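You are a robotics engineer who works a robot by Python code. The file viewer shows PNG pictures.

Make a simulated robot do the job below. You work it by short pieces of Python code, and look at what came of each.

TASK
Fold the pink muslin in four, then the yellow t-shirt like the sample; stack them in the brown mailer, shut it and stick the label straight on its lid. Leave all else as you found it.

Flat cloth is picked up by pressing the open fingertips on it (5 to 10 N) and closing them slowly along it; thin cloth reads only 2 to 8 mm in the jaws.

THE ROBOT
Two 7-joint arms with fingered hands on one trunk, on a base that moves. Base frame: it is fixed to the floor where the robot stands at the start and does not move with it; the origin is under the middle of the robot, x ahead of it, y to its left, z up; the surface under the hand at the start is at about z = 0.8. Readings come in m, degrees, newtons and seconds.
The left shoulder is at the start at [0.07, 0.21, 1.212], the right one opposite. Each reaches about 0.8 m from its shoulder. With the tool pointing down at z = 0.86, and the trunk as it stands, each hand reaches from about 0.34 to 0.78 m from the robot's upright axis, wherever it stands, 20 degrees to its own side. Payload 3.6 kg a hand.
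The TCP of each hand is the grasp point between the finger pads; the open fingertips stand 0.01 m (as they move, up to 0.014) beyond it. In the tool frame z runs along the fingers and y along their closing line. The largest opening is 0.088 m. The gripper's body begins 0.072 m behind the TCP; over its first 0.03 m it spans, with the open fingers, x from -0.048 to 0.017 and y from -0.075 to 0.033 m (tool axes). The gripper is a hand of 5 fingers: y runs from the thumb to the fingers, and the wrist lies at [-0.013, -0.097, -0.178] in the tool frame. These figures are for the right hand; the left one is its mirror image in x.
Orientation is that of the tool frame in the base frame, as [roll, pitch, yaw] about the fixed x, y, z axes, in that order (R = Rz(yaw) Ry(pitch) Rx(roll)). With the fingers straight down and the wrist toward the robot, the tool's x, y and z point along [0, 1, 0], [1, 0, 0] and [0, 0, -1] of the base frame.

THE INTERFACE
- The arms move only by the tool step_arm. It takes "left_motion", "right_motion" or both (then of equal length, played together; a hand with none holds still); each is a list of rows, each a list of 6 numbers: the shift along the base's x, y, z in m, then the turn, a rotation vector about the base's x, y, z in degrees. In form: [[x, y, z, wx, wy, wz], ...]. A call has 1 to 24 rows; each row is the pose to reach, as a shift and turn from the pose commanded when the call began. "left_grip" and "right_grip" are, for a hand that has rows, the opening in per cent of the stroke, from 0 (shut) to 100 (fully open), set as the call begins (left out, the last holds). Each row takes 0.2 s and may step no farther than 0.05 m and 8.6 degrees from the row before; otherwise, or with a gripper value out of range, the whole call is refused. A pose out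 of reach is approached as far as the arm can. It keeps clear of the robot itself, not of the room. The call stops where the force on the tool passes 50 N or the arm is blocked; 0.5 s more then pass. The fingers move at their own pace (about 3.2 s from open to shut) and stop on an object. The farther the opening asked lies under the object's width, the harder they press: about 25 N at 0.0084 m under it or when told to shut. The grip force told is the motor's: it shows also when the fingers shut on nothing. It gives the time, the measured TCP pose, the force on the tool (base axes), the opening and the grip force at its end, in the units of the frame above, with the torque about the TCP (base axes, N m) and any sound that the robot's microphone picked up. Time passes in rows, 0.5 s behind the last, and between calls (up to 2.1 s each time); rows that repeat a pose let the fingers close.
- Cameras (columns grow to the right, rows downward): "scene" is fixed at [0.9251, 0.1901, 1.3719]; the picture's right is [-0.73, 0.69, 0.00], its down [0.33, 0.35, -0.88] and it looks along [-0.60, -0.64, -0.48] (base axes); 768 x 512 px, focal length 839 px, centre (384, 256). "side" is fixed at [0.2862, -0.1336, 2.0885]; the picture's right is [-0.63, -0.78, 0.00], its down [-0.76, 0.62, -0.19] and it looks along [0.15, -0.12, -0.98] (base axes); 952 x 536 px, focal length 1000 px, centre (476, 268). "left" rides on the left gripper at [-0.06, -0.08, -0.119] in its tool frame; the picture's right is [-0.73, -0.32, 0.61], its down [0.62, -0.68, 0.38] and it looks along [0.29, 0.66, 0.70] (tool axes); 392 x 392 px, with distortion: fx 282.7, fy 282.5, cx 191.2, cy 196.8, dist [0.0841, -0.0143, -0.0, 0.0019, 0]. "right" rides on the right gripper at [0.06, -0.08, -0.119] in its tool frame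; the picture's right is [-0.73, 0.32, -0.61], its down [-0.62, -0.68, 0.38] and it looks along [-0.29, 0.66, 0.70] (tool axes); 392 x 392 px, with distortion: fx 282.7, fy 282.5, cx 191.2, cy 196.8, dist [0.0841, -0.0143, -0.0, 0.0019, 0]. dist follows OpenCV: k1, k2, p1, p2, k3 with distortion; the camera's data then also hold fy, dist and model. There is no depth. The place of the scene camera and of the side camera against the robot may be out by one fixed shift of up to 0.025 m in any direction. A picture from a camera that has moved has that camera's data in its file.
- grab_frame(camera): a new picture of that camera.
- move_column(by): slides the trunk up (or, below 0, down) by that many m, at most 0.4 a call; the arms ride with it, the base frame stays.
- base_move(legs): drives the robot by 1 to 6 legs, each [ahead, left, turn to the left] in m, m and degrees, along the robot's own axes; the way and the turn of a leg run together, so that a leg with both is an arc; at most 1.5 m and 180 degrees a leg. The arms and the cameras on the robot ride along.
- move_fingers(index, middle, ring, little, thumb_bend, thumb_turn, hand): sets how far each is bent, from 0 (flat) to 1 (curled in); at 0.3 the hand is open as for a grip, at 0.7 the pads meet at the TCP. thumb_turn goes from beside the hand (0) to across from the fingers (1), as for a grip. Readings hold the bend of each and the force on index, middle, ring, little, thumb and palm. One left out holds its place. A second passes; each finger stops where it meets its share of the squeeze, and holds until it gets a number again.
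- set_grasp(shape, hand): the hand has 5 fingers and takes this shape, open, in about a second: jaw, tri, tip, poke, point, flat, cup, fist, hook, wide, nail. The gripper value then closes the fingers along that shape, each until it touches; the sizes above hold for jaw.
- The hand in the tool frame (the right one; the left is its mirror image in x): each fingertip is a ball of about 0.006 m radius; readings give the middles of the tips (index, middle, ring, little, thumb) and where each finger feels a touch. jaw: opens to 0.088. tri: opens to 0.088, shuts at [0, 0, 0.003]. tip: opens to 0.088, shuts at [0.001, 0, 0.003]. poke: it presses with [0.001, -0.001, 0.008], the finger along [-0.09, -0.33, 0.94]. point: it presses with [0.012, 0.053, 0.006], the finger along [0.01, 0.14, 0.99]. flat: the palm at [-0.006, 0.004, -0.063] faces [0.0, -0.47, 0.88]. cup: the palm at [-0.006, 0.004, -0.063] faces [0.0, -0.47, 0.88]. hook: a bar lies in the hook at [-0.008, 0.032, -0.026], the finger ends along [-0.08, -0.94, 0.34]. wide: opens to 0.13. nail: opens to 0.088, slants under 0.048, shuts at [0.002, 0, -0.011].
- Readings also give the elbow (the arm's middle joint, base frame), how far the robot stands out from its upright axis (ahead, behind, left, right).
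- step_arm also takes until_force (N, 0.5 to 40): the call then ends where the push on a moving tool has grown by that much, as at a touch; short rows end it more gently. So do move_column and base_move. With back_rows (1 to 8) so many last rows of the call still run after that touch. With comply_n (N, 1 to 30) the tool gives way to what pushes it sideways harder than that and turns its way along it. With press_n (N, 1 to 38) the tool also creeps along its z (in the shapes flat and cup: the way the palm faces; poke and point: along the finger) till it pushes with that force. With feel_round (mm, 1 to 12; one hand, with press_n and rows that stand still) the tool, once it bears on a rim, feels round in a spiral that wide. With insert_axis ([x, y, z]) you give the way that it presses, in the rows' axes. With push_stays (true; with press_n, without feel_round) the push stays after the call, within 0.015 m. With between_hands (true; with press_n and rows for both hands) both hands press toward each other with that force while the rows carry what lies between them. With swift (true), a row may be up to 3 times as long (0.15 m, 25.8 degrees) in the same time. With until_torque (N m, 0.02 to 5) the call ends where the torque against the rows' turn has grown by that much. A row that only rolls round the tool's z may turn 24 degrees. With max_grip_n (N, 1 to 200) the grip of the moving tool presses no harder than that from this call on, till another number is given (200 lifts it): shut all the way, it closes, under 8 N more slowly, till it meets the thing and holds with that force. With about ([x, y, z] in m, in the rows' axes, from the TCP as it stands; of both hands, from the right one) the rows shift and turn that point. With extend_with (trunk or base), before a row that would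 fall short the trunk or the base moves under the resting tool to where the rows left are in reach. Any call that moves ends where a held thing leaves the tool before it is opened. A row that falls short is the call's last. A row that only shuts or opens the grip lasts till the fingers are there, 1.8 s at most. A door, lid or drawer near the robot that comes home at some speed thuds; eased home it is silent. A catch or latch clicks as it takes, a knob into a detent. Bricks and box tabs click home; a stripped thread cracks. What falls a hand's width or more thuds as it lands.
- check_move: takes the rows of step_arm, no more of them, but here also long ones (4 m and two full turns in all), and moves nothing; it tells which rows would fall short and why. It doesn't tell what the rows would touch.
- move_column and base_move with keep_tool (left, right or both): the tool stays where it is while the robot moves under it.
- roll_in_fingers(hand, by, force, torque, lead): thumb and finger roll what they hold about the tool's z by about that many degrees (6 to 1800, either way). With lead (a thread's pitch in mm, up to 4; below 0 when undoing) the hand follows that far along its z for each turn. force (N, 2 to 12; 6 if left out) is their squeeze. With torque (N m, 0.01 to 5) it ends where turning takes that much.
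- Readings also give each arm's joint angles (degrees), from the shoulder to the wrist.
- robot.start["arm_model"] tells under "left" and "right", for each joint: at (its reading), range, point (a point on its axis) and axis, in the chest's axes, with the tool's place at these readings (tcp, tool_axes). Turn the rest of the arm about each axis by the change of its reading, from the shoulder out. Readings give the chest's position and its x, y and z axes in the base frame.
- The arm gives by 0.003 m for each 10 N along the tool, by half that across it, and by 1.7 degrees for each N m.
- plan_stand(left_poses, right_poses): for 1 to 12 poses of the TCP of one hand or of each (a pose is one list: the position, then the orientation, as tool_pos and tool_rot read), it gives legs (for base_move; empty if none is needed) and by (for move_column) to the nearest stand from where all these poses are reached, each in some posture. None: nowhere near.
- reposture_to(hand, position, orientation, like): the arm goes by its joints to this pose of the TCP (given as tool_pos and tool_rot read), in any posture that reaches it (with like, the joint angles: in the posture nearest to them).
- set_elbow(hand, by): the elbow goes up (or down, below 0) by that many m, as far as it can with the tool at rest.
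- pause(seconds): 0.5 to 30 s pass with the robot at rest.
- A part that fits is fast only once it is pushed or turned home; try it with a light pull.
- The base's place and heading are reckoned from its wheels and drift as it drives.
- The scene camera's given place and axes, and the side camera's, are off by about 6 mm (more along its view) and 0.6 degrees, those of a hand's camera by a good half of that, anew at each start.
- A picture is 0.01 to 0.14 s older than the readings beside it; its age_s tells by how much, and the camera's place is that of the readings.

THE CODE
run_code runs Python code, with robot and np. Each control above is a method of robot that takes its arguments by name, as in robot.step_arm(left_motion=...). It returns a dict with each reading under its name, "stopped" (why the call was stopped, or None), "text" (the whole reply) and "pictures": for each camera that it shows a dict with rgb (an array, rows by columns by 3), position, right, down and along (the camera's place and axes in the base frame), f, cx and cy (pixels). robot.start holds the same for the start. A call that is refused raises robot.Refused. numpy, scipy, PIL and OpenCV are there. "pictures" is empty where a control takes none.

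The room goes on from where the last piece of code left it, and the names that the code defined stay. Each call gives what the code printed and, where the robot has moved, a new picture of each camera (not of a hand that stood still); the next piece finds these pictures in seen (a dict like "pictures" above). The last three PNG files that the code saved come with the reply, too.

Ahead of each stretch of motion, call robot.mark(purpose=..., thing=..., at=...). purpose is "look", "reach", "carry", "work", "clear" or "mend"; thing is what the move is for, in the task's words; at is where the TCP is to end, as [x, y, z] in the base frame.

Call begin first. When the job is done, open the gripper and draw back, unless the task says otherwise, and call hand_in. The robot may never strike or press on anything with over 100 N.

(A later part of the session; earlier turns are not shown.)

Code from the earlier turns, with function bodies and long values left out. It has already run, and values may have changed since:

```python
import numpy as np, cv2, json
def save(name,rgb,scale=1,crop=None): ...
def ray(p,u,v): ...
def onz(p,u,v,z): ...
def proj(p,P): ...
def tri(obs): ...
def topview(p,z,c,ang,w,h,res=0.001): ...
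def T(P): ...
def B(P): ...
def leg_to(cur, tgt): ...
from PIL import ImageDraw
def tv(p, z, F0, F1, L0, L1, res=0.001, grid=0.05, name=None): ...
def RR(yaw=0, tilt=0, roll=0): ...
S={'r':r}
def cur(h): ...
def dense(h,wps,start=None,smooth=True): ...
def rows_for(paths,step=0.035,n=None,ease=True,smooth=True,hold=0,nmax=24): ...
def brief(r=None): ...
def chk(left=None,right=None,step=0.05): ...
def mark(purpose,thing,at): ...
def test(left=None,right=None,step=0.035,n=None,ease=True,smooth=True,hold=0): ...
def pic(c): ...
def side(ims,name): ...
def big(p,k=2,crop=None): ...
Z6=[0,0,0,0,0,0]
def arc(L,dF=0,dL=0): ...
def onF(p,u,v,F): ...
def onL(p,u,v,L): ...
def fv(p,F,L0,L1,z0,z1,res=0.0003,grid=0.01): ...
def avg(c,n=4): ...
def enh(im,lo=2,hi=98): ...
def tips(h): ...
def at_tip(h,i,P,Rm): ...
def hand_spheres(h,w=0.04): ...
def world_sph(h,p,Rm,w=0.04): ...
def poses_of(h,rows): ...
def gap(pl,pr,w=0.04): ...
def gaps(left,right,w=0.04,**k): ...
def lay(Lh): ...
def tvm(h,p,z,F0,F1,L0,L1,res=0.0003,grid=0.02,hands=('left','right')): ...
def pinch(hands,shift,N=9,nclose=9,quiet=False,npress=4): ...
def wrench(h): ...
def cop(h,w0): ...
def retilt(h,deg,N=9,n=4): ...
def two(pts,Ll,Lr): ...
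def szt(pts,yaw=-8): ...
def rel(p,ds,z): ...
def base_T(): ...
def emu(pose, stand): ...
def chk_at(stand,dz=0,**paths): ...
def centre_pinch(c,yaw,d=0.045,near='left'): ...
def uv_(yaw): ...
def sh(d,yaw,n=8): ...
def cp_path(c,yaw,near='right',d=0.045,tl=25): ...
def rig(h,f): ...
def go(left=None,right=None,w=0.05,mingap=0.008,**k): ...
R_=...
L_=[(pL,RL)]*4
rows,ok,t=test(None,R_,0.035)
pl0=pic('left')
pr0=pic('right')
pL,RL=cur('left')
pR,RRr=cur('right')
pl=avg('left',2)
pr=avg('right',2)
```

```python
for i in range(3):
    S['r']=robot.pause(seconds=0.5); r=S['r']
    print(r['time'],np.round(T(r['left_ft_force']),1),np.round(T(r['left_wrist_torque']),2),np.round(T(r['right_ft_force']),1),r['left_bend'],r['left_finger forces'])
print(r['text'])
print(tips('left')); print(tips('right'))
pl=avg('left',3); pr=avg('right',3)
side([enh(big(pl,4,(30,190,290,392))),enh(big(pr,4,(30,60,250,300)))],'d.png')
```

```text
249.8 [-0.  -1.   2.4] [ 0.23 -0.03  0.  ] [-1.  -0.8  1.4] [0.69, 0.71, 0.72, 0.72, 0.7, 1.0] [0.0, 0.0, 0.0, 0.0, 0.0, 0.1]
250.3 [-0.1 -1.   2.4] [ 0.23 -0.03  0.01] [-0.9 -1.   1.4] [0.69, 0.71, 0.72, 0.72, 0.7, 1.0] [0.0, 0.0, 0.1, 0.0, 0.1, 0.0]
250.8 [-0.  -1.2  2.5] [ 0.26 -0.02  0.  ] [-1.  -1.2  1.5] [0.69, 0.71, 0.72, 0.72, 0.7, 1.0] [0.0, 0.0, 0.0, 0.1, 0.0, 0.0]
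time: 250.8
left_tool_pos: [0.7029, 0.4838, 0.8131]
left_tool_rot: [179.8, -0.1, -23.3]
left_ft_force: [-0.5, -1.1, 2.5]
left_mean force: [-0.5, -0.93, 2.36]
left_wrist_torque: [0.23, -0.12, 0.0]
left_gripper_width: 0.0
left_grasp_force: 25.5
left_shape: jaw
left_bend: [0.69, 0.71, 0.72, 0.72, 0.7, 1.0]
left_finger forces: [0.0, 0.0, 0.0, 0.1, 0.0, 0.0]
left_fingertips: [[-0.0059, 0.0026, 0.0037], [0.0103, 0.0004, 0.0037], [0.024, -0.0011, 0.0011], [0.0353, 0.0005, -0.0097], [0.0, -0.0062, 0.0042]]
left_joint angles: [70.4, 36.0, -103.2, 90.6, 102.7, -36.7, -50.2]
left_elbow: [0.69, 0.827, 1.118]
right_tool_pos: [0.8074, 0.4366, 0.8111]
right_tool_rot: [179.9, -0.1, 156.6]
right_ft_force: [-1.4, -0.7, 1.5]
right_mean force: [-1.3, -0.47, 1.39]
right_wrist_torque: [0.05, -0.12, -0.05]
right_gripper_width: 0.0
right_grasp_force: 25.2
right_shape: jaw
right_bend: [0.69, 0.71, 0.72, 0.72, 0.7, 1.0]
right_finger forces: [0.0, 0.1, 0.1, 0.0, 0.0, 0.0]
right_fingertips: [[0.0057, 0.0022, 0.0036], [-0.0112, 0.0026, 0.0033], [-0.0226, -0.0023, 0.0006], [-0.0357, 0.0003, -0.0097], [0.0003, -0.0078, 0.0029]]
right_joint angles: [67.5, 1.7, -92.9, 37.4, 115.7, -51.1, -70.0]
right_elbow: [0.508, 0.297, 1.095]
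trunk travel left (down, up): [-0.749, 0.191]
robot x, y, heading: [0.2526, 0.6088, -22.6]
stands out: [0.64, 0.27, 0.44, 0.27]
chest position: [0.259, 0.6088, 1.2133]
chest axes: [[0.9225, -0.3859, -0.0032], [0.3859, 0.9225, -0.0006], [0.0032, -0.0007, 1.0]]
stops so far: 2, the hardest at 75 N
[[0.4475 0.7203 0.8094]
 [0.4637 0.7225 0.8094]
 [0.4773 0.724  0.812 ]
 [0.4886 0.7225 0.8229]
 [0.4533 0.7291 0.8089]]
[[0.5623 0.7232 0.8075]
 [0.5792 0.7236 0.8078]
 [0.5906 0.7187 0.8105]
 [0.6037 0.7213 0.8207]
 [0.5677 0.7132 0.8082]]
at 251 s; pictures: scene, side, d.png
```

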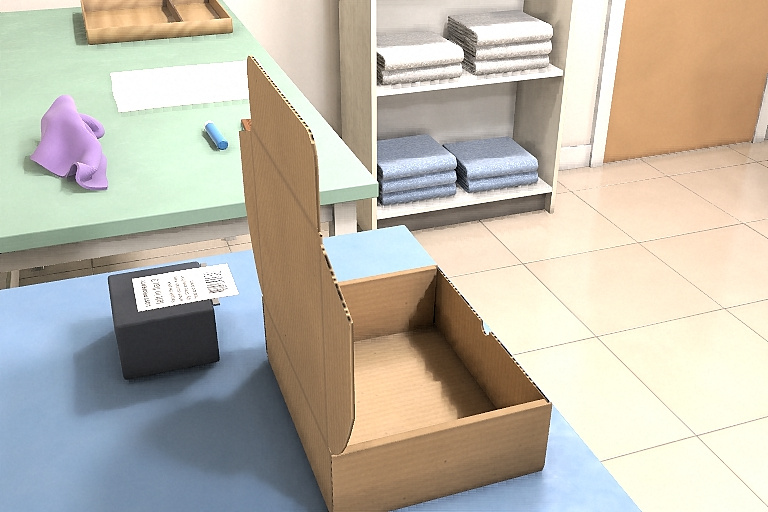

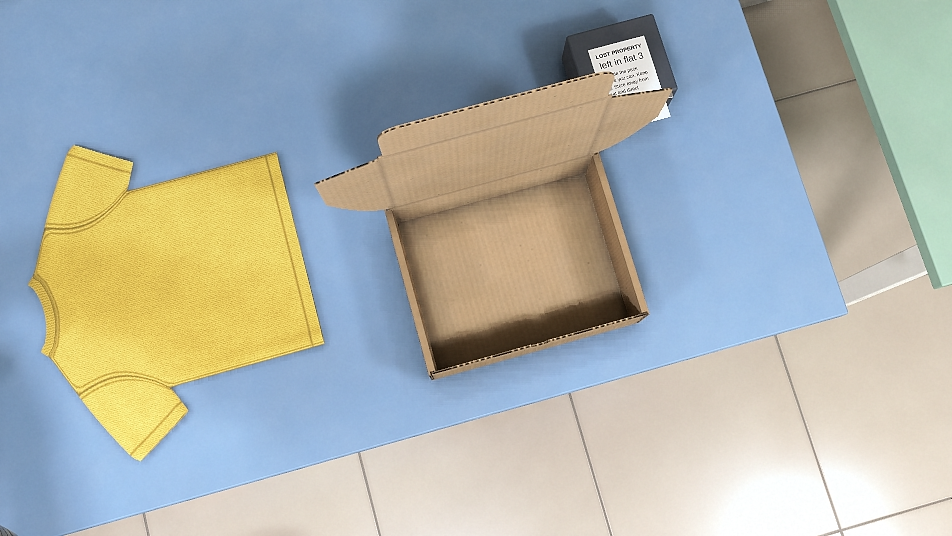

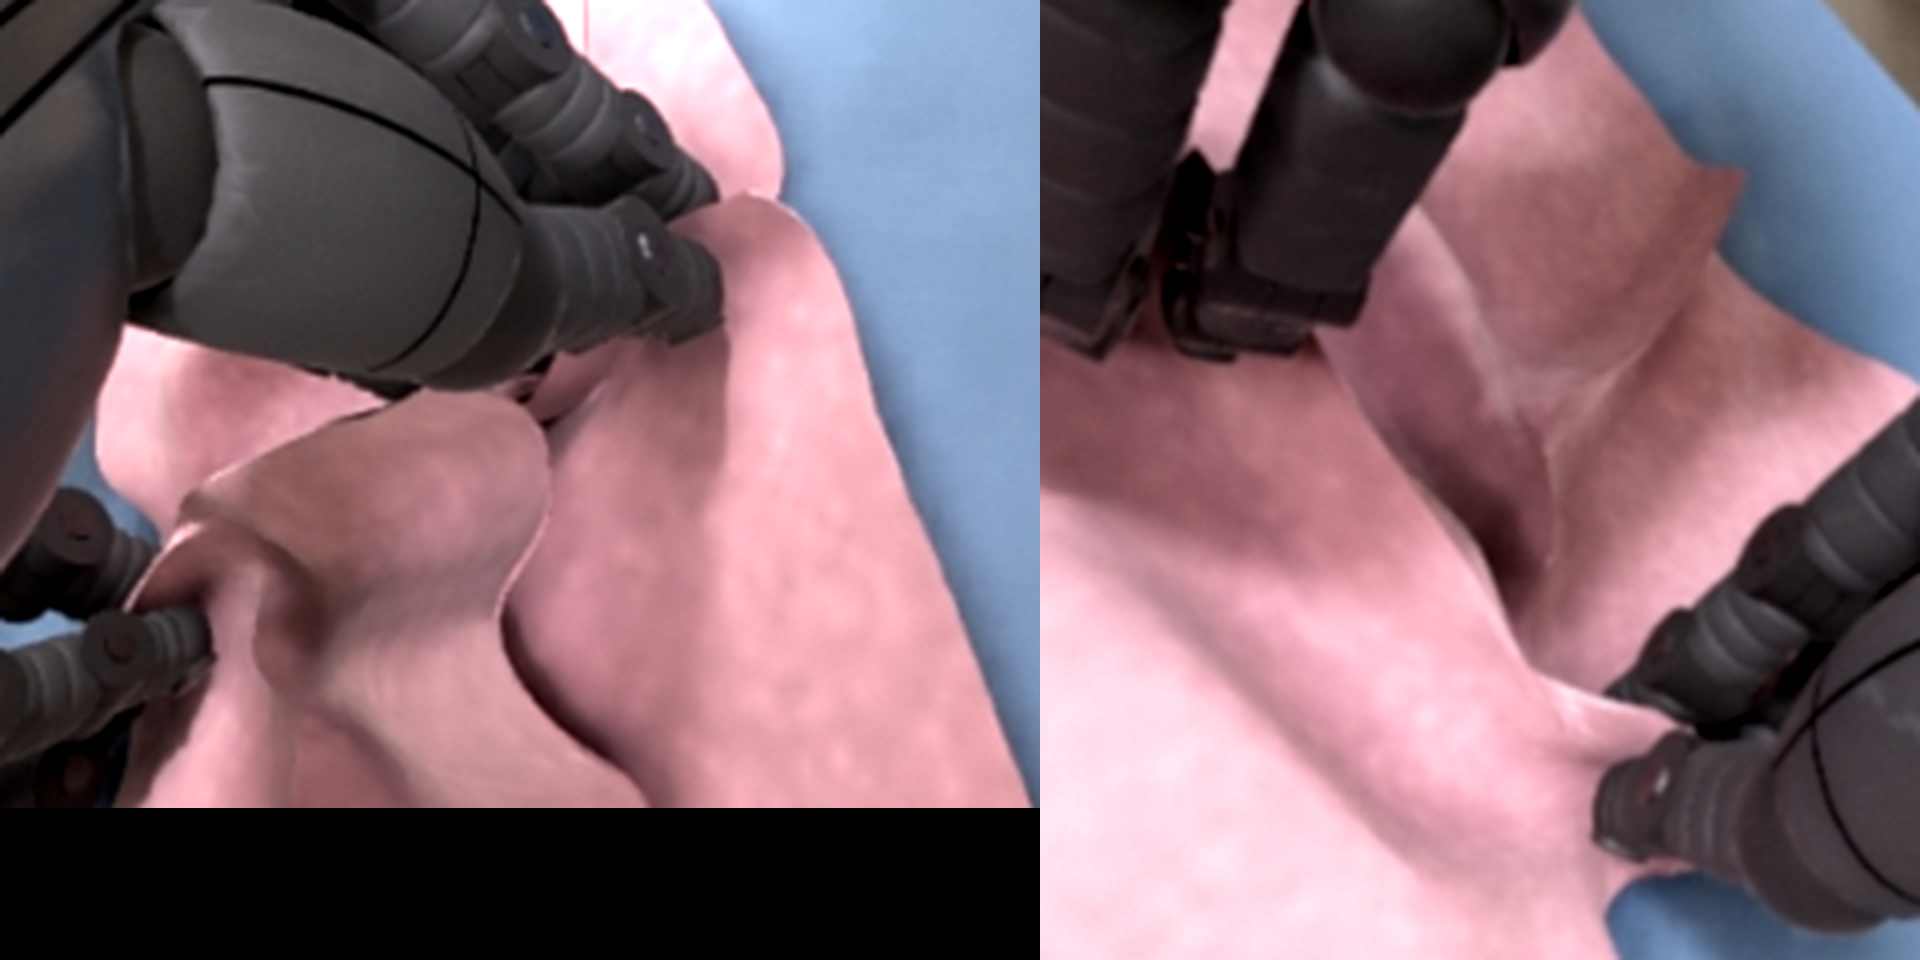

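```python
pL,RL=cur('left'); pR,RRr=cur('right')
mark('work','pink muslin',[0.453,0.722,0.835])
go([([pL[0],0.7225,0.835],RR(-90,0))],[([pR[0],0.7215,0.835],RR(90,0))],w=0.0,n=5,ease=False,until_force=15)
pl=avg('left',2); pr=avg('right',2)
side([big(pl,2),big(pr,2)],'a.png')
```

```text
t 252.2 stopped None base [-0.0096  0.6591] 0.7686314859195349 chest z 1.2133
left [0.4529 0.7225 0.8348] yaw -89.9 tilt 0.2 roll 0.1 F [ 0.2 -0.2  0.7] w 0.0 g 25.3 ff [0.0, 0.1, 0.0, 0.0, 0.0, 0.0] q [72.7, 37.4, -102.7, 93.8, 101.9, -38.2, -47.3]
right [0.5677 0.7215 0.8343] yaw 90.0 tilt 0.1 roll 0.1 F [-1.6 -0.6 -0.7] w 0.0 g 24.9 ff [0.0, 0.0, 0.0, 0.1, 0.0, 0.0] q [70.0, 4.7, -93.2, 44.1, 114.1, -51.1, -64.9]
["left joints allow a turn about the tool's z of: [90.0, -10.0]", "right joints allow a turn about the tool's z of: [20.0, -10.0]", 'stops so far: 2, the hardest at 75 N']
at 252 s; pictures: scene, right, left, side, a.png
```

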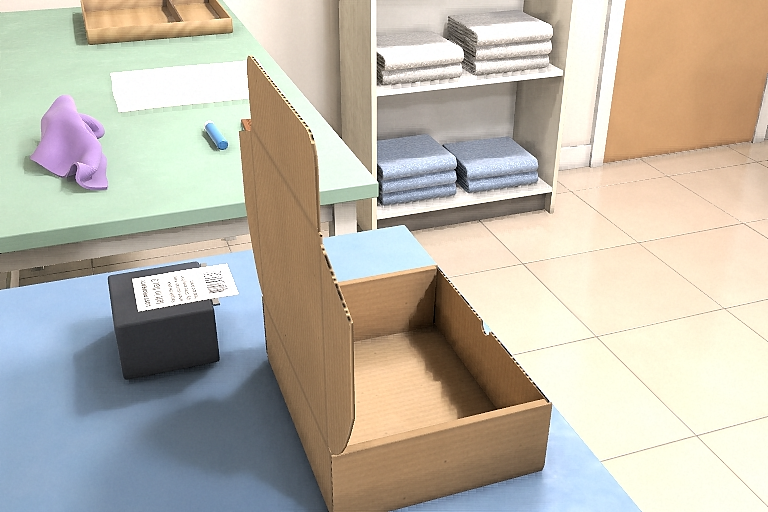

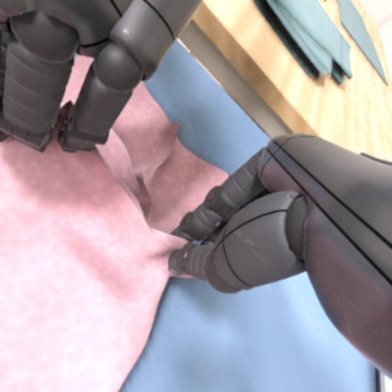

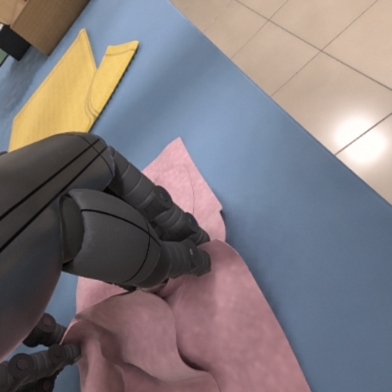

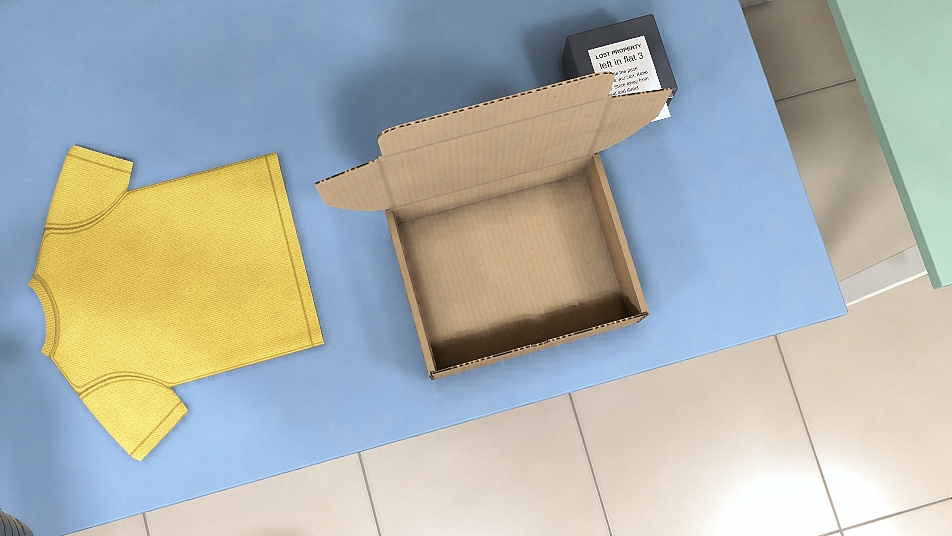

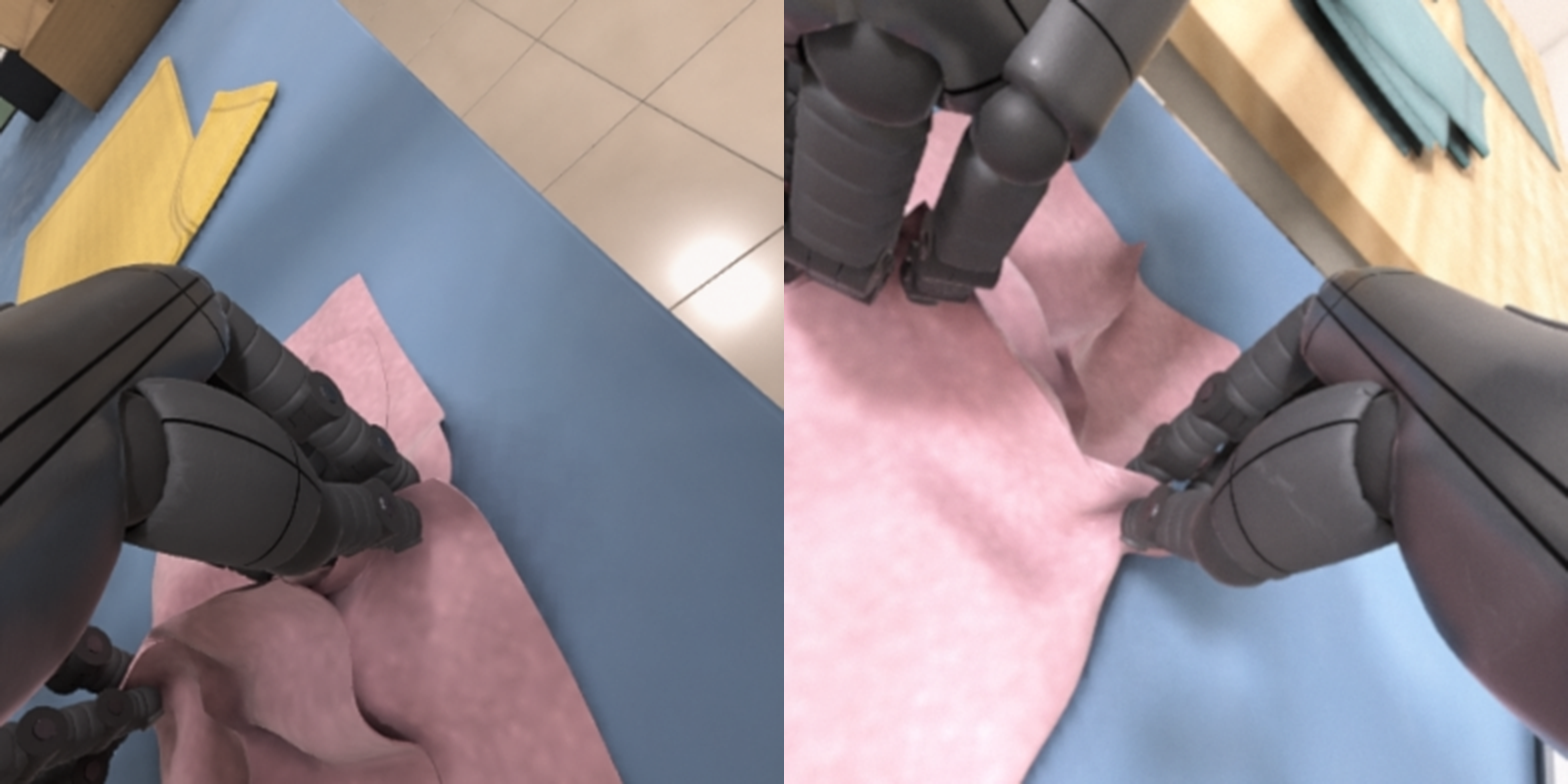

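```python
def cp2(pts,Fl=0.453,Fr=0.568):
    return [([Fl,L,z],RR(-90,-t)) for L,z,t in pts],[([Fr,L,z],RR(90,t)) for L,z,t in pts]
full=[(0.724,0.90,0),(0.745,0.945,0),(0.79,0.955,0),(0.74,0.925,8),(0.66,0.865,18),(0.575,0.816,25)]
L_,R_=cp2(full)
print(test(L_,R_,0.03)[1:],gaps(L_,R_,w=0.0,step=0.03))
```

```text
(True, ['every row is in reach']) [0.049, 0.049, 0.049, 0.049, 0.049, 0.049, 0.049, 0.049, 0.049, 0.049, 0.049, 0.049, 0.049, 0.049, 0.049, 0.049, 0.049]
at 252 s; pictures: scene, side
```

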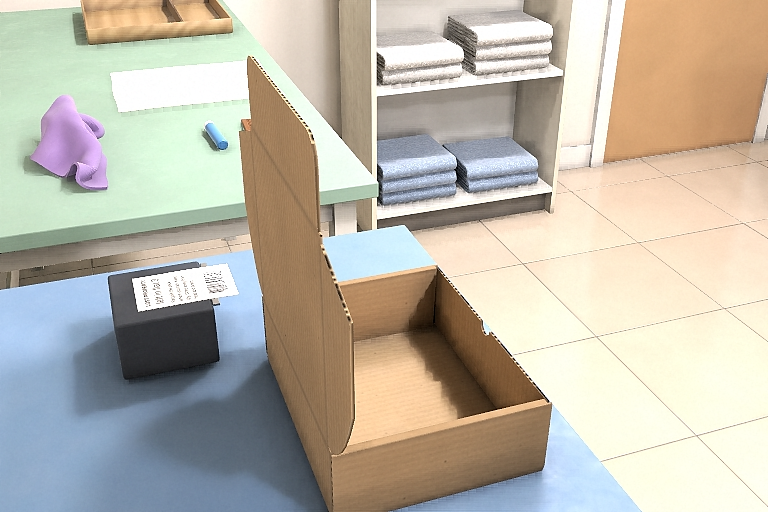

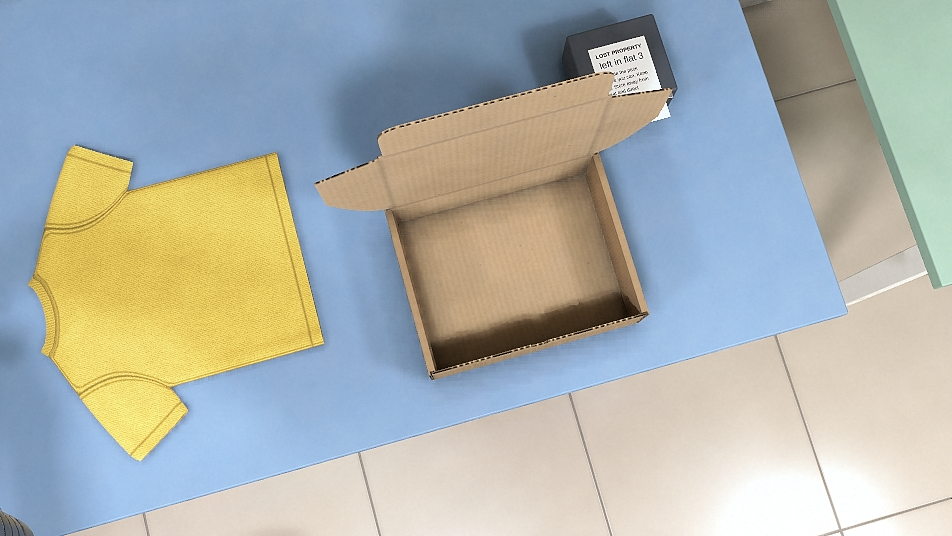

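```python
L_,R_=cp2([(0.724,0.90,0),(0.745,0.95,0),(0.795,0.962,0)])
mark('work','pink muslin',L_[-1][0])
go(L_,R_,w=0.0,step=0.025)
pl=avg('left',2); pr=avg('right',2)
side([big(pl,2),big(pr,2)],'a.png')
```

```text
t 253.9 stopped stopped in row 6 (left hand): the force on the tool passed its limit at 66 N (the readings are from after the stop); the commanded pose is now the measured one base [-0.0096  0.6591] 0.7686314859195349 chest z 1.2134
left [0.4537 0.7255 0.9058] yaw -89.9 tilt -0.4 roll -0.1 F [-0.2 -0.4  0.1] w 0.0 g 24.6 ff [0.0, 0.0, 0.1, 0.1, 0.1, 0.0] q [81.5, 40.7, -101.9, 101.1, 103.8, -43.5, -41.0]
right [0.568  0.7254 0.9062] yaw 90.0 tilt 0.2 roll 0.2 F [-1.4 -0.4  0.7] w 0.0 g 25.0 ff [0.0, 0.0, 0.0, 0.1, 0.0, 0.1] q [77.5, 9.2, -92.9, 55.5, 112.6, -53.6, -54.6]
["left joints allow a turn about the tool's z of: [80.0, -190.0]", "right joints allow a turn about the tool's z of: [30.0, -20.0]", 'stops so far: 3, the hardest at 75 N', 'stopped in row 6 (left hand): the force on the tool passed its limit at 66 N (the readings are from after the stop); the commanded pose is now the measured one']
at 254 s; hardest force stop 66 N; pictures: scene, right, left, side, a.png
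```

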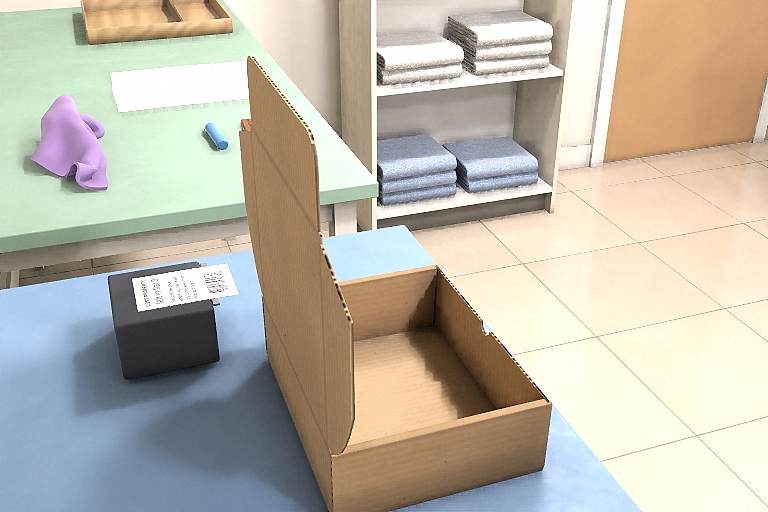

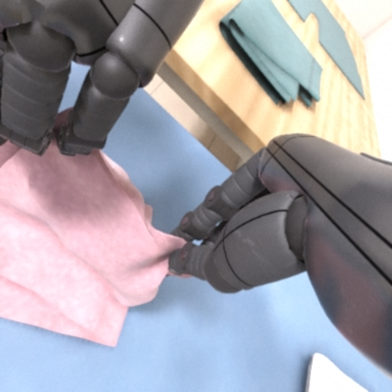

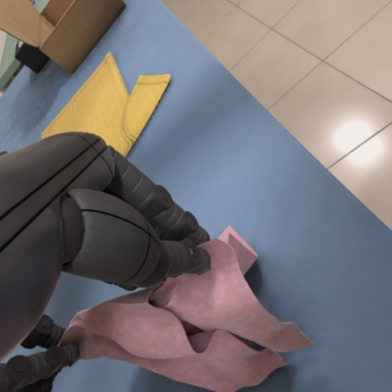

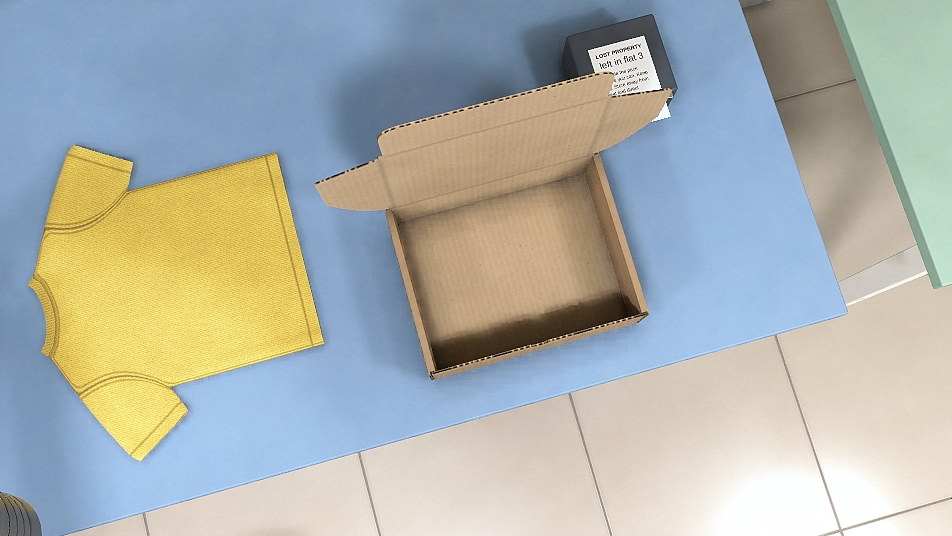

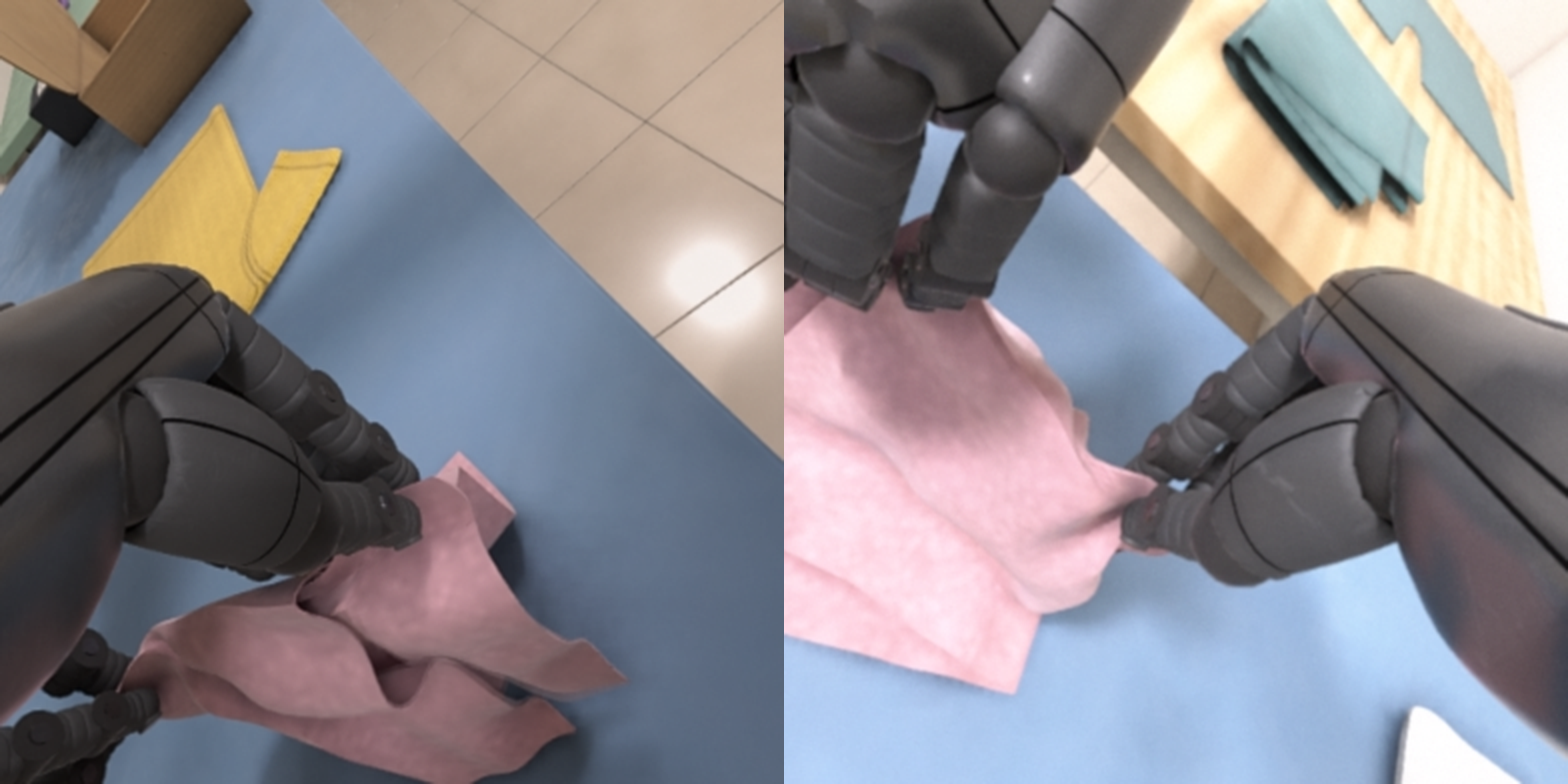

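```python
pl=avg('left',5); pr=avg('right',5)
def mk(p,crop,k,hands=('left','right')):
    im=enh(big(p,k,crop)); d=ImageDraw.Draw(im)
    for hh in hands:
        for i,t in enumerate(tips(hh)):
            x,y=(proj(p,B(t))-crop[:2])*k; d.ellipse([x-5,y-5,x+5,y+5],outline=(0,255,0) if i==4 else (255,255,0)); d.text((x+6,y),hh[0]+str(i),fill=(255,255,0))
    return im
side([mk(pl,(40,210,330,392),4),mk(pr,(0,80,200,350),3)],'d.png')
brief()
print(S['r']['left_fingertips'],S['r']['left_bend'])
```

```text
t 253.9 stopped stopped in row 6 (left hand): the force on the tool passed its limit at 66 N (the readings are from after the stop); the commanded pose is now the measured one base [-0.0096  0.6591] 0.7686314859195349 chest z 1.2134
left [0.4537 0.7255 0.9058] yaw -89.9 tilt -0.4 roll -0.1 F [-0.2 -0.4  0.1] w 0.0 g 24.6 ff [0.0, 0.0, 0.1, 0.1, 0.1, 0.0] q [81.5, 40.7, -101.9, 101.1, 103.8, -43.5, -41.0]
right [0.568  0.7254 0.9062] yaw 90.0 tilt 0.2 roll 0.2 F [-1.4 -0.4  0.7] w 0.0 g 25.0 ff [0.0, 0.0, 0.0, 0.1, 0.0, 0.1] q [77.5, 9.2, -92.9, 55.5, 112.6, -53.6, -54.6]
["left joints allow a turn about the tool's z of: [80.0, -190.0]", "right joints allow a turn about the tool's z of: [30.0, -20.0]", 'stops so far: 3, the hardest at 75 N', 'stopped in row 6 (left hand): the force on the tool passed its limit at 66 N (the readings are from after the stop); the commanded pose is now the measured one']
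[[-0.0059, 0.0026, 0.0037], [0.0103, 0.0007, 0.005], [0.024, -0.0011, 0.0011], [0.0353, 0.0005, -0.0097], [-0.0015, -0.0068, 0.0031]] [0.68, 0.71, 0.72, 0.72, 0.7, 1.0]
at 254 s; pictures: d.png
```

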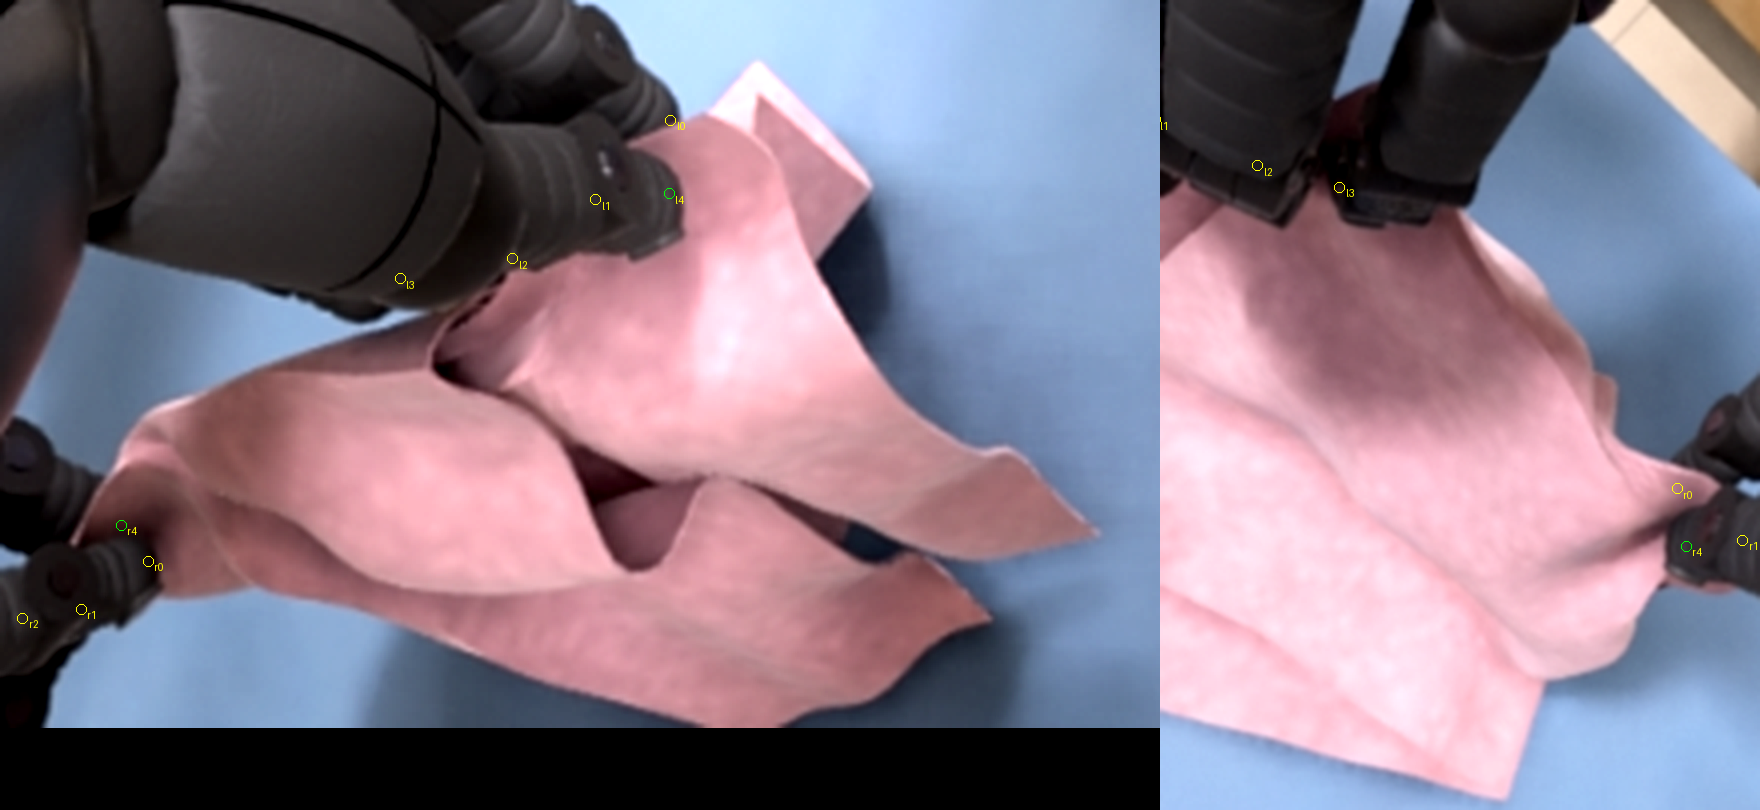

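```python
mark('mend','pink muslin',cur('left')[0])
S['r']=robot.move_fingers(hand='left',ring=0.5,little=0.5); brief()
print(S['r']['left_fingertips'],S['r']['left_bend'])
pl=avg('left',3); pr=avg('right',3)
side([mk(pl,(40,210,330,392),4),mk(pr,(0,80,200,350),3)],'d.png')
```

```text
t 255.6 stopped None base [-0.0096  0.6591] 0.7686314859195349 chest z 1.2134
left [0.4532 0.7257 0.9059] yaw -89.9 tilt -0.4 roll -0.1 F [-0.2  0.   0. ] w 0.0 g 0.1 ff [0.0, 0.1, 0.0, 0.0, 0.1, 0.0] q [81.5, 40.7, -101.9, 101.1, 103.8, -43.5, -41.0]
right [0.5679 0.7256 0.9065] yaw 90.0 tilt 0.1 roll 0.1 F [-1.3  0.2  0.9] w 0.0 g 25.1 ff [0.1, 0.1, 0.0, 0.0, 0.0, 0.0] q [77.5, 9.1, -92.9, 55.4, 112.5, -53.6, -54.7]
['stops so far: 3, the hardest at 75 N']
[[-0.0053, 0.0039, 0.0037], [0.0098, 0.0011, 0.004], [0.023, 0.0239, -0.0001], [0.0348, 0.0275, -0.0099], [-0.0005, -0.0061, 0.0027]] [0.68, 0.71, 0.54, 0.52, 0.7, 1.0]
at 256 s; pictures: scene, side, d.png
```

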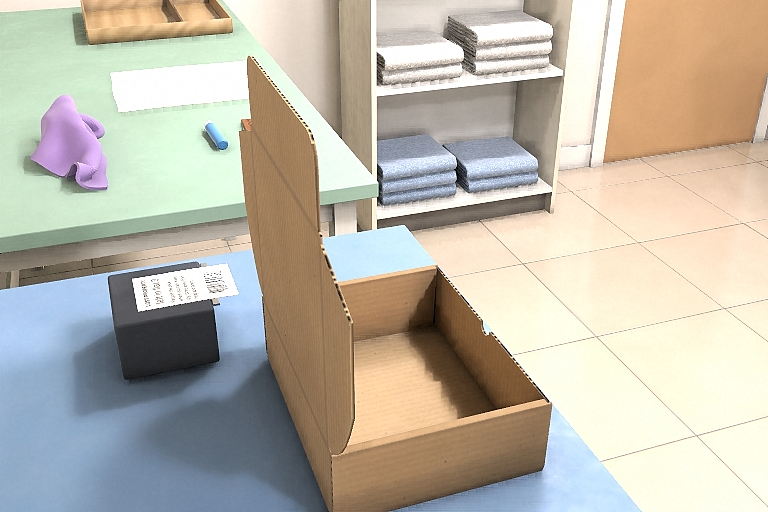

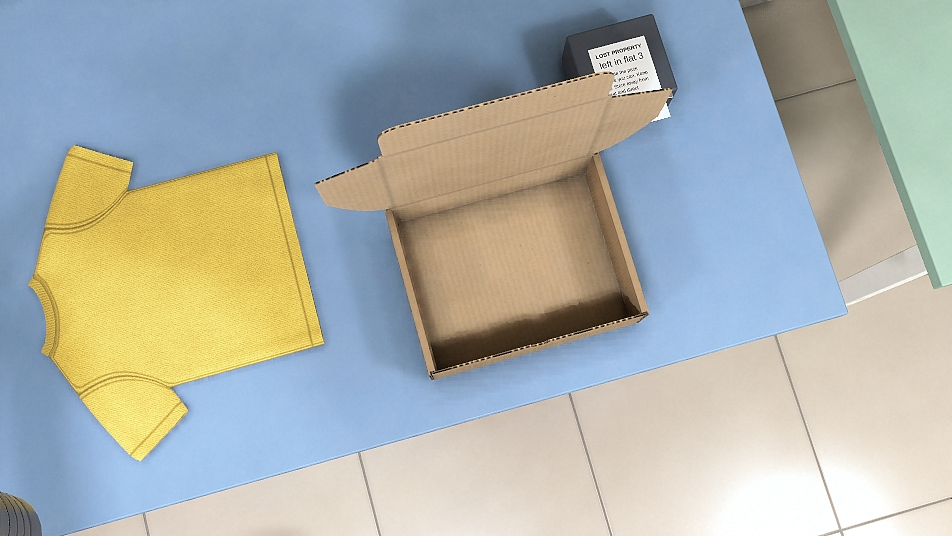

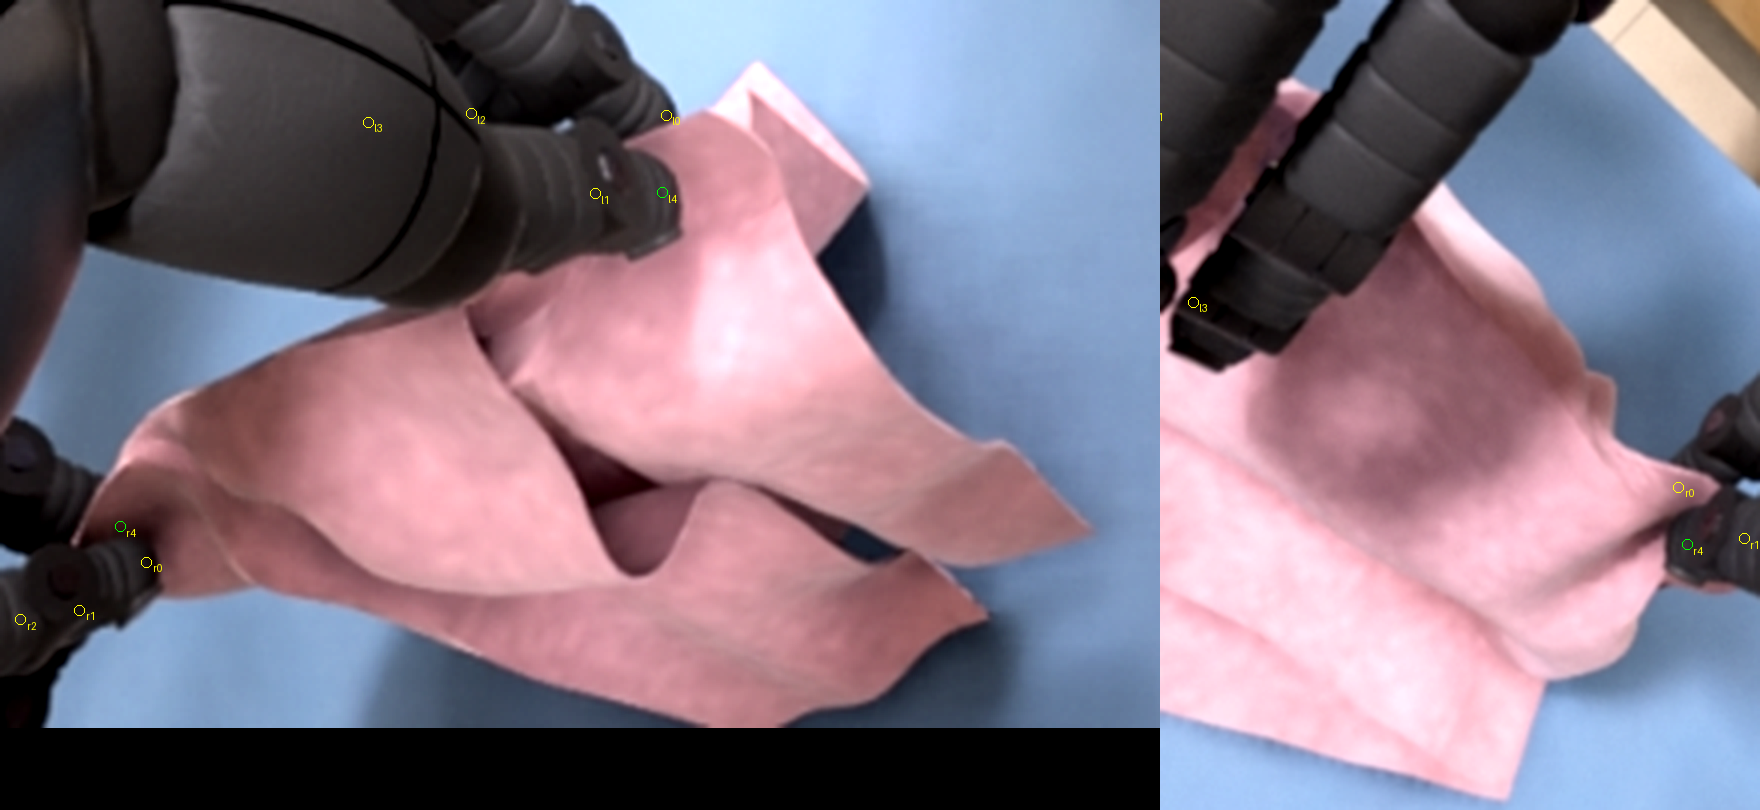

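```python
L_,R_=cp2([(0.735,0.935,0),(0.76,0.958,0),(0.795,0.962,0)])
mark('work','pink muslin',L_[-1][0])
go(L_,R_,w=0.0,step=0.014)
print(S['r']['left_fingertips'],S['r']['left_bend'])
pl=avg('left',2); pr=avg('right',2)
side([big(pl,2),big(pr,2)],'a.png')
```

```text
t 259.6 stopped None base [-0.0096  0.6591] 0.7686314859195349 chest z 1.214
left [0.4531 0.7943 0.9621] yaw -89.9 tilt -0.1 roll 0.2 F [ 0.8 -0.9  0.6] w 0.0 g 0.1 ff [0.0, 0.1, 0.0, 0.0, 0.1, 0.0] q [86.1, 52.6, -98.0, 105.6, 111.5, -52.0, -48.6]
right [0.5678 0.7943 0.962 ] yaw 90.0 tilt -0.1 roll -0.3 F [-1.6 -0.7  0.5] w 0.0 g 24.7 ff [0.1, 0.0, 0.0, 0.0, 0.1, 0.0] q [83.1, -1.7, -92.4, 47.3, 113.5, -56.6, -49.7]
["left joints allow a turn about the tool's z of: [90.0, -190.0]", "right joints allow a turn about the tool's z of: [70.0, -10.0]", 'stops so far: 3, the hardest at 75 N']
[[-0.0053, 0.0039, 0.0037], [0.0098, 0.0011, 0.004], [0.0228, 0.028, -0.0002], [0.0359, 0.0295, -0.01], [0.0001, -0.0073, 0.0033]] [0.68, 0.71, 0.5, 0.5, 0.7, 1.0]
at 260 s; pictures: scene, right, left, side, a.png
```

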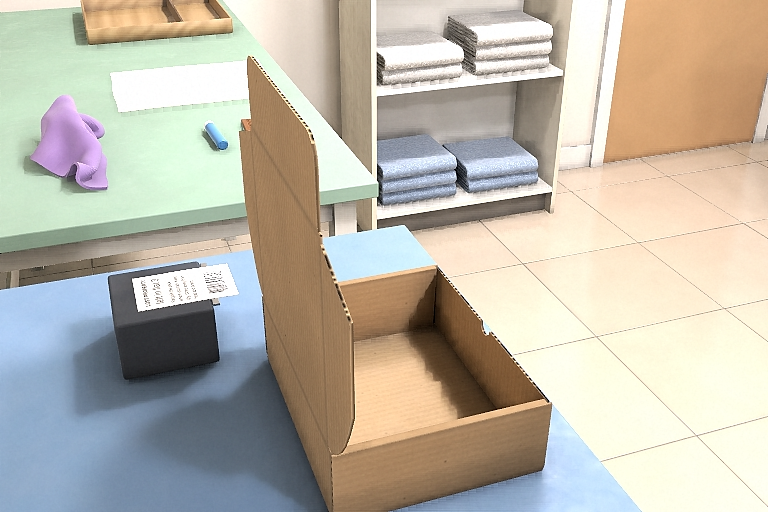

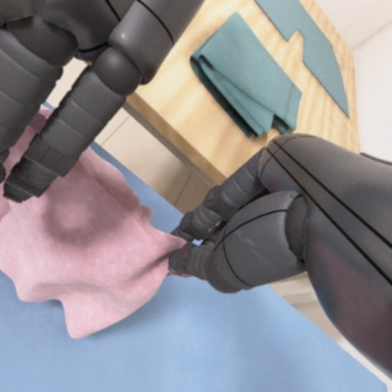

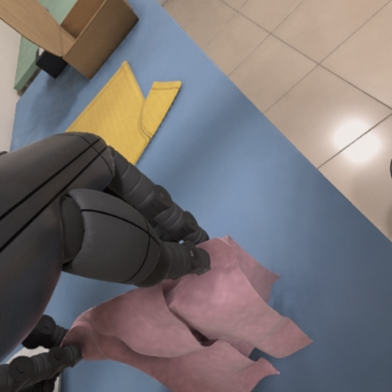

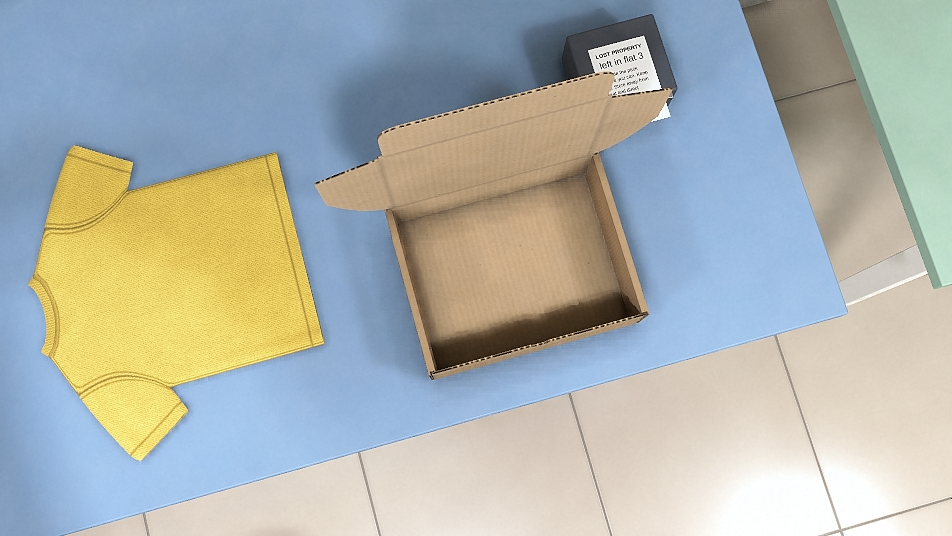

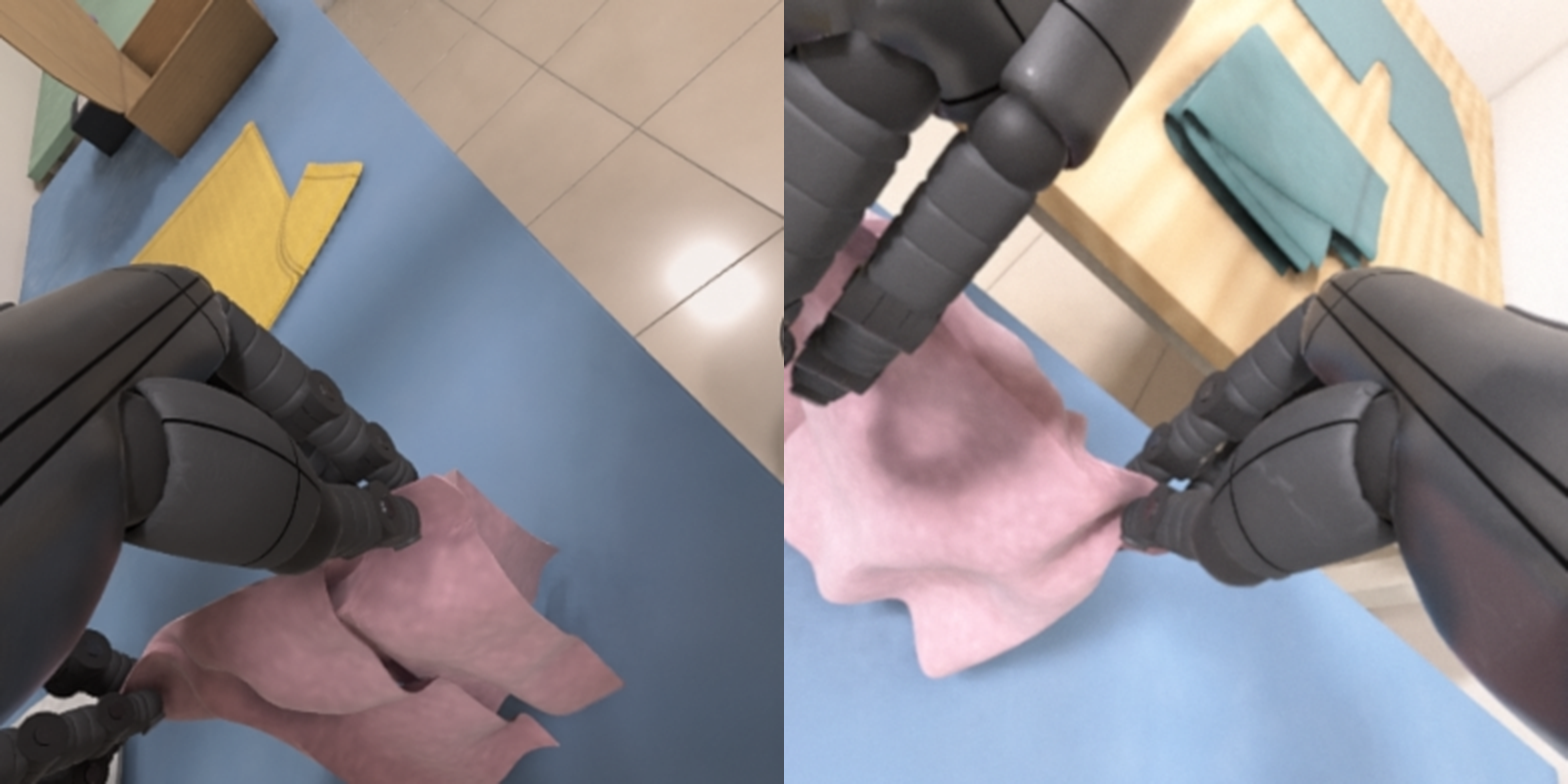

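```python
L_,R_=cp2([(0.775,0.936,3),(0.72,0.905,10),(0.655,0.862,17),(0.60,0.832,22),(0.57,0.823,24)])
mark('work','pink muslin',L_[-1][0])
go(L_,R_,w=0.0,step=0.02)
pl=avg('left',2); pr=avg('right',2)
side([big(pl,2),big(pr,2)],'a.png')
side([enh(tvm('left',pl,0.805,0.38,0.68,0.5,0.80,res=0.0004)),enh(tvm('right',pr,0.805,0.38,0.68,0.5,0.80,res=0.0004))],'b.png')
```

```text
t 264.6 stopped None base [-0.0096  0.6591] 0.7686314859195349 chest z 1.2132
left [0.4529 0.5698 0.8226] yaw -90.1 tilt -23.8 roll 0.0 F [ 0.8 -0.9  1.1] w 0.0 g 0.1 ff [0.1, 0.0, 0.0, 0.0, 0.0, 0.0] q [78.3, -2.4, -110.6, 68.6, 90.3, -54.5, -19.1]
right [0.5678 0.5699 0.8224] yaw 90.0 tilt 24.0 roll 0.3 F [-2.3  0.4  1.2] w 0.0 g 24.8 ff [0.0, 0.0, 0.0, 0.1, 0.0, 0.0] q [55.5, 24.0, -69.5, 42.1, 131.0, -65.9, -99.8]
["left joints allow a turn about the tool's z of: [40.0, -90.0]", "right joints allow a turn about the tool's z of: [50.0, -10.0]", 'stops so far: 3, the hardest at 75 N']
at 265 s; pictures: scene, right, left, side, a.png, b.png
```

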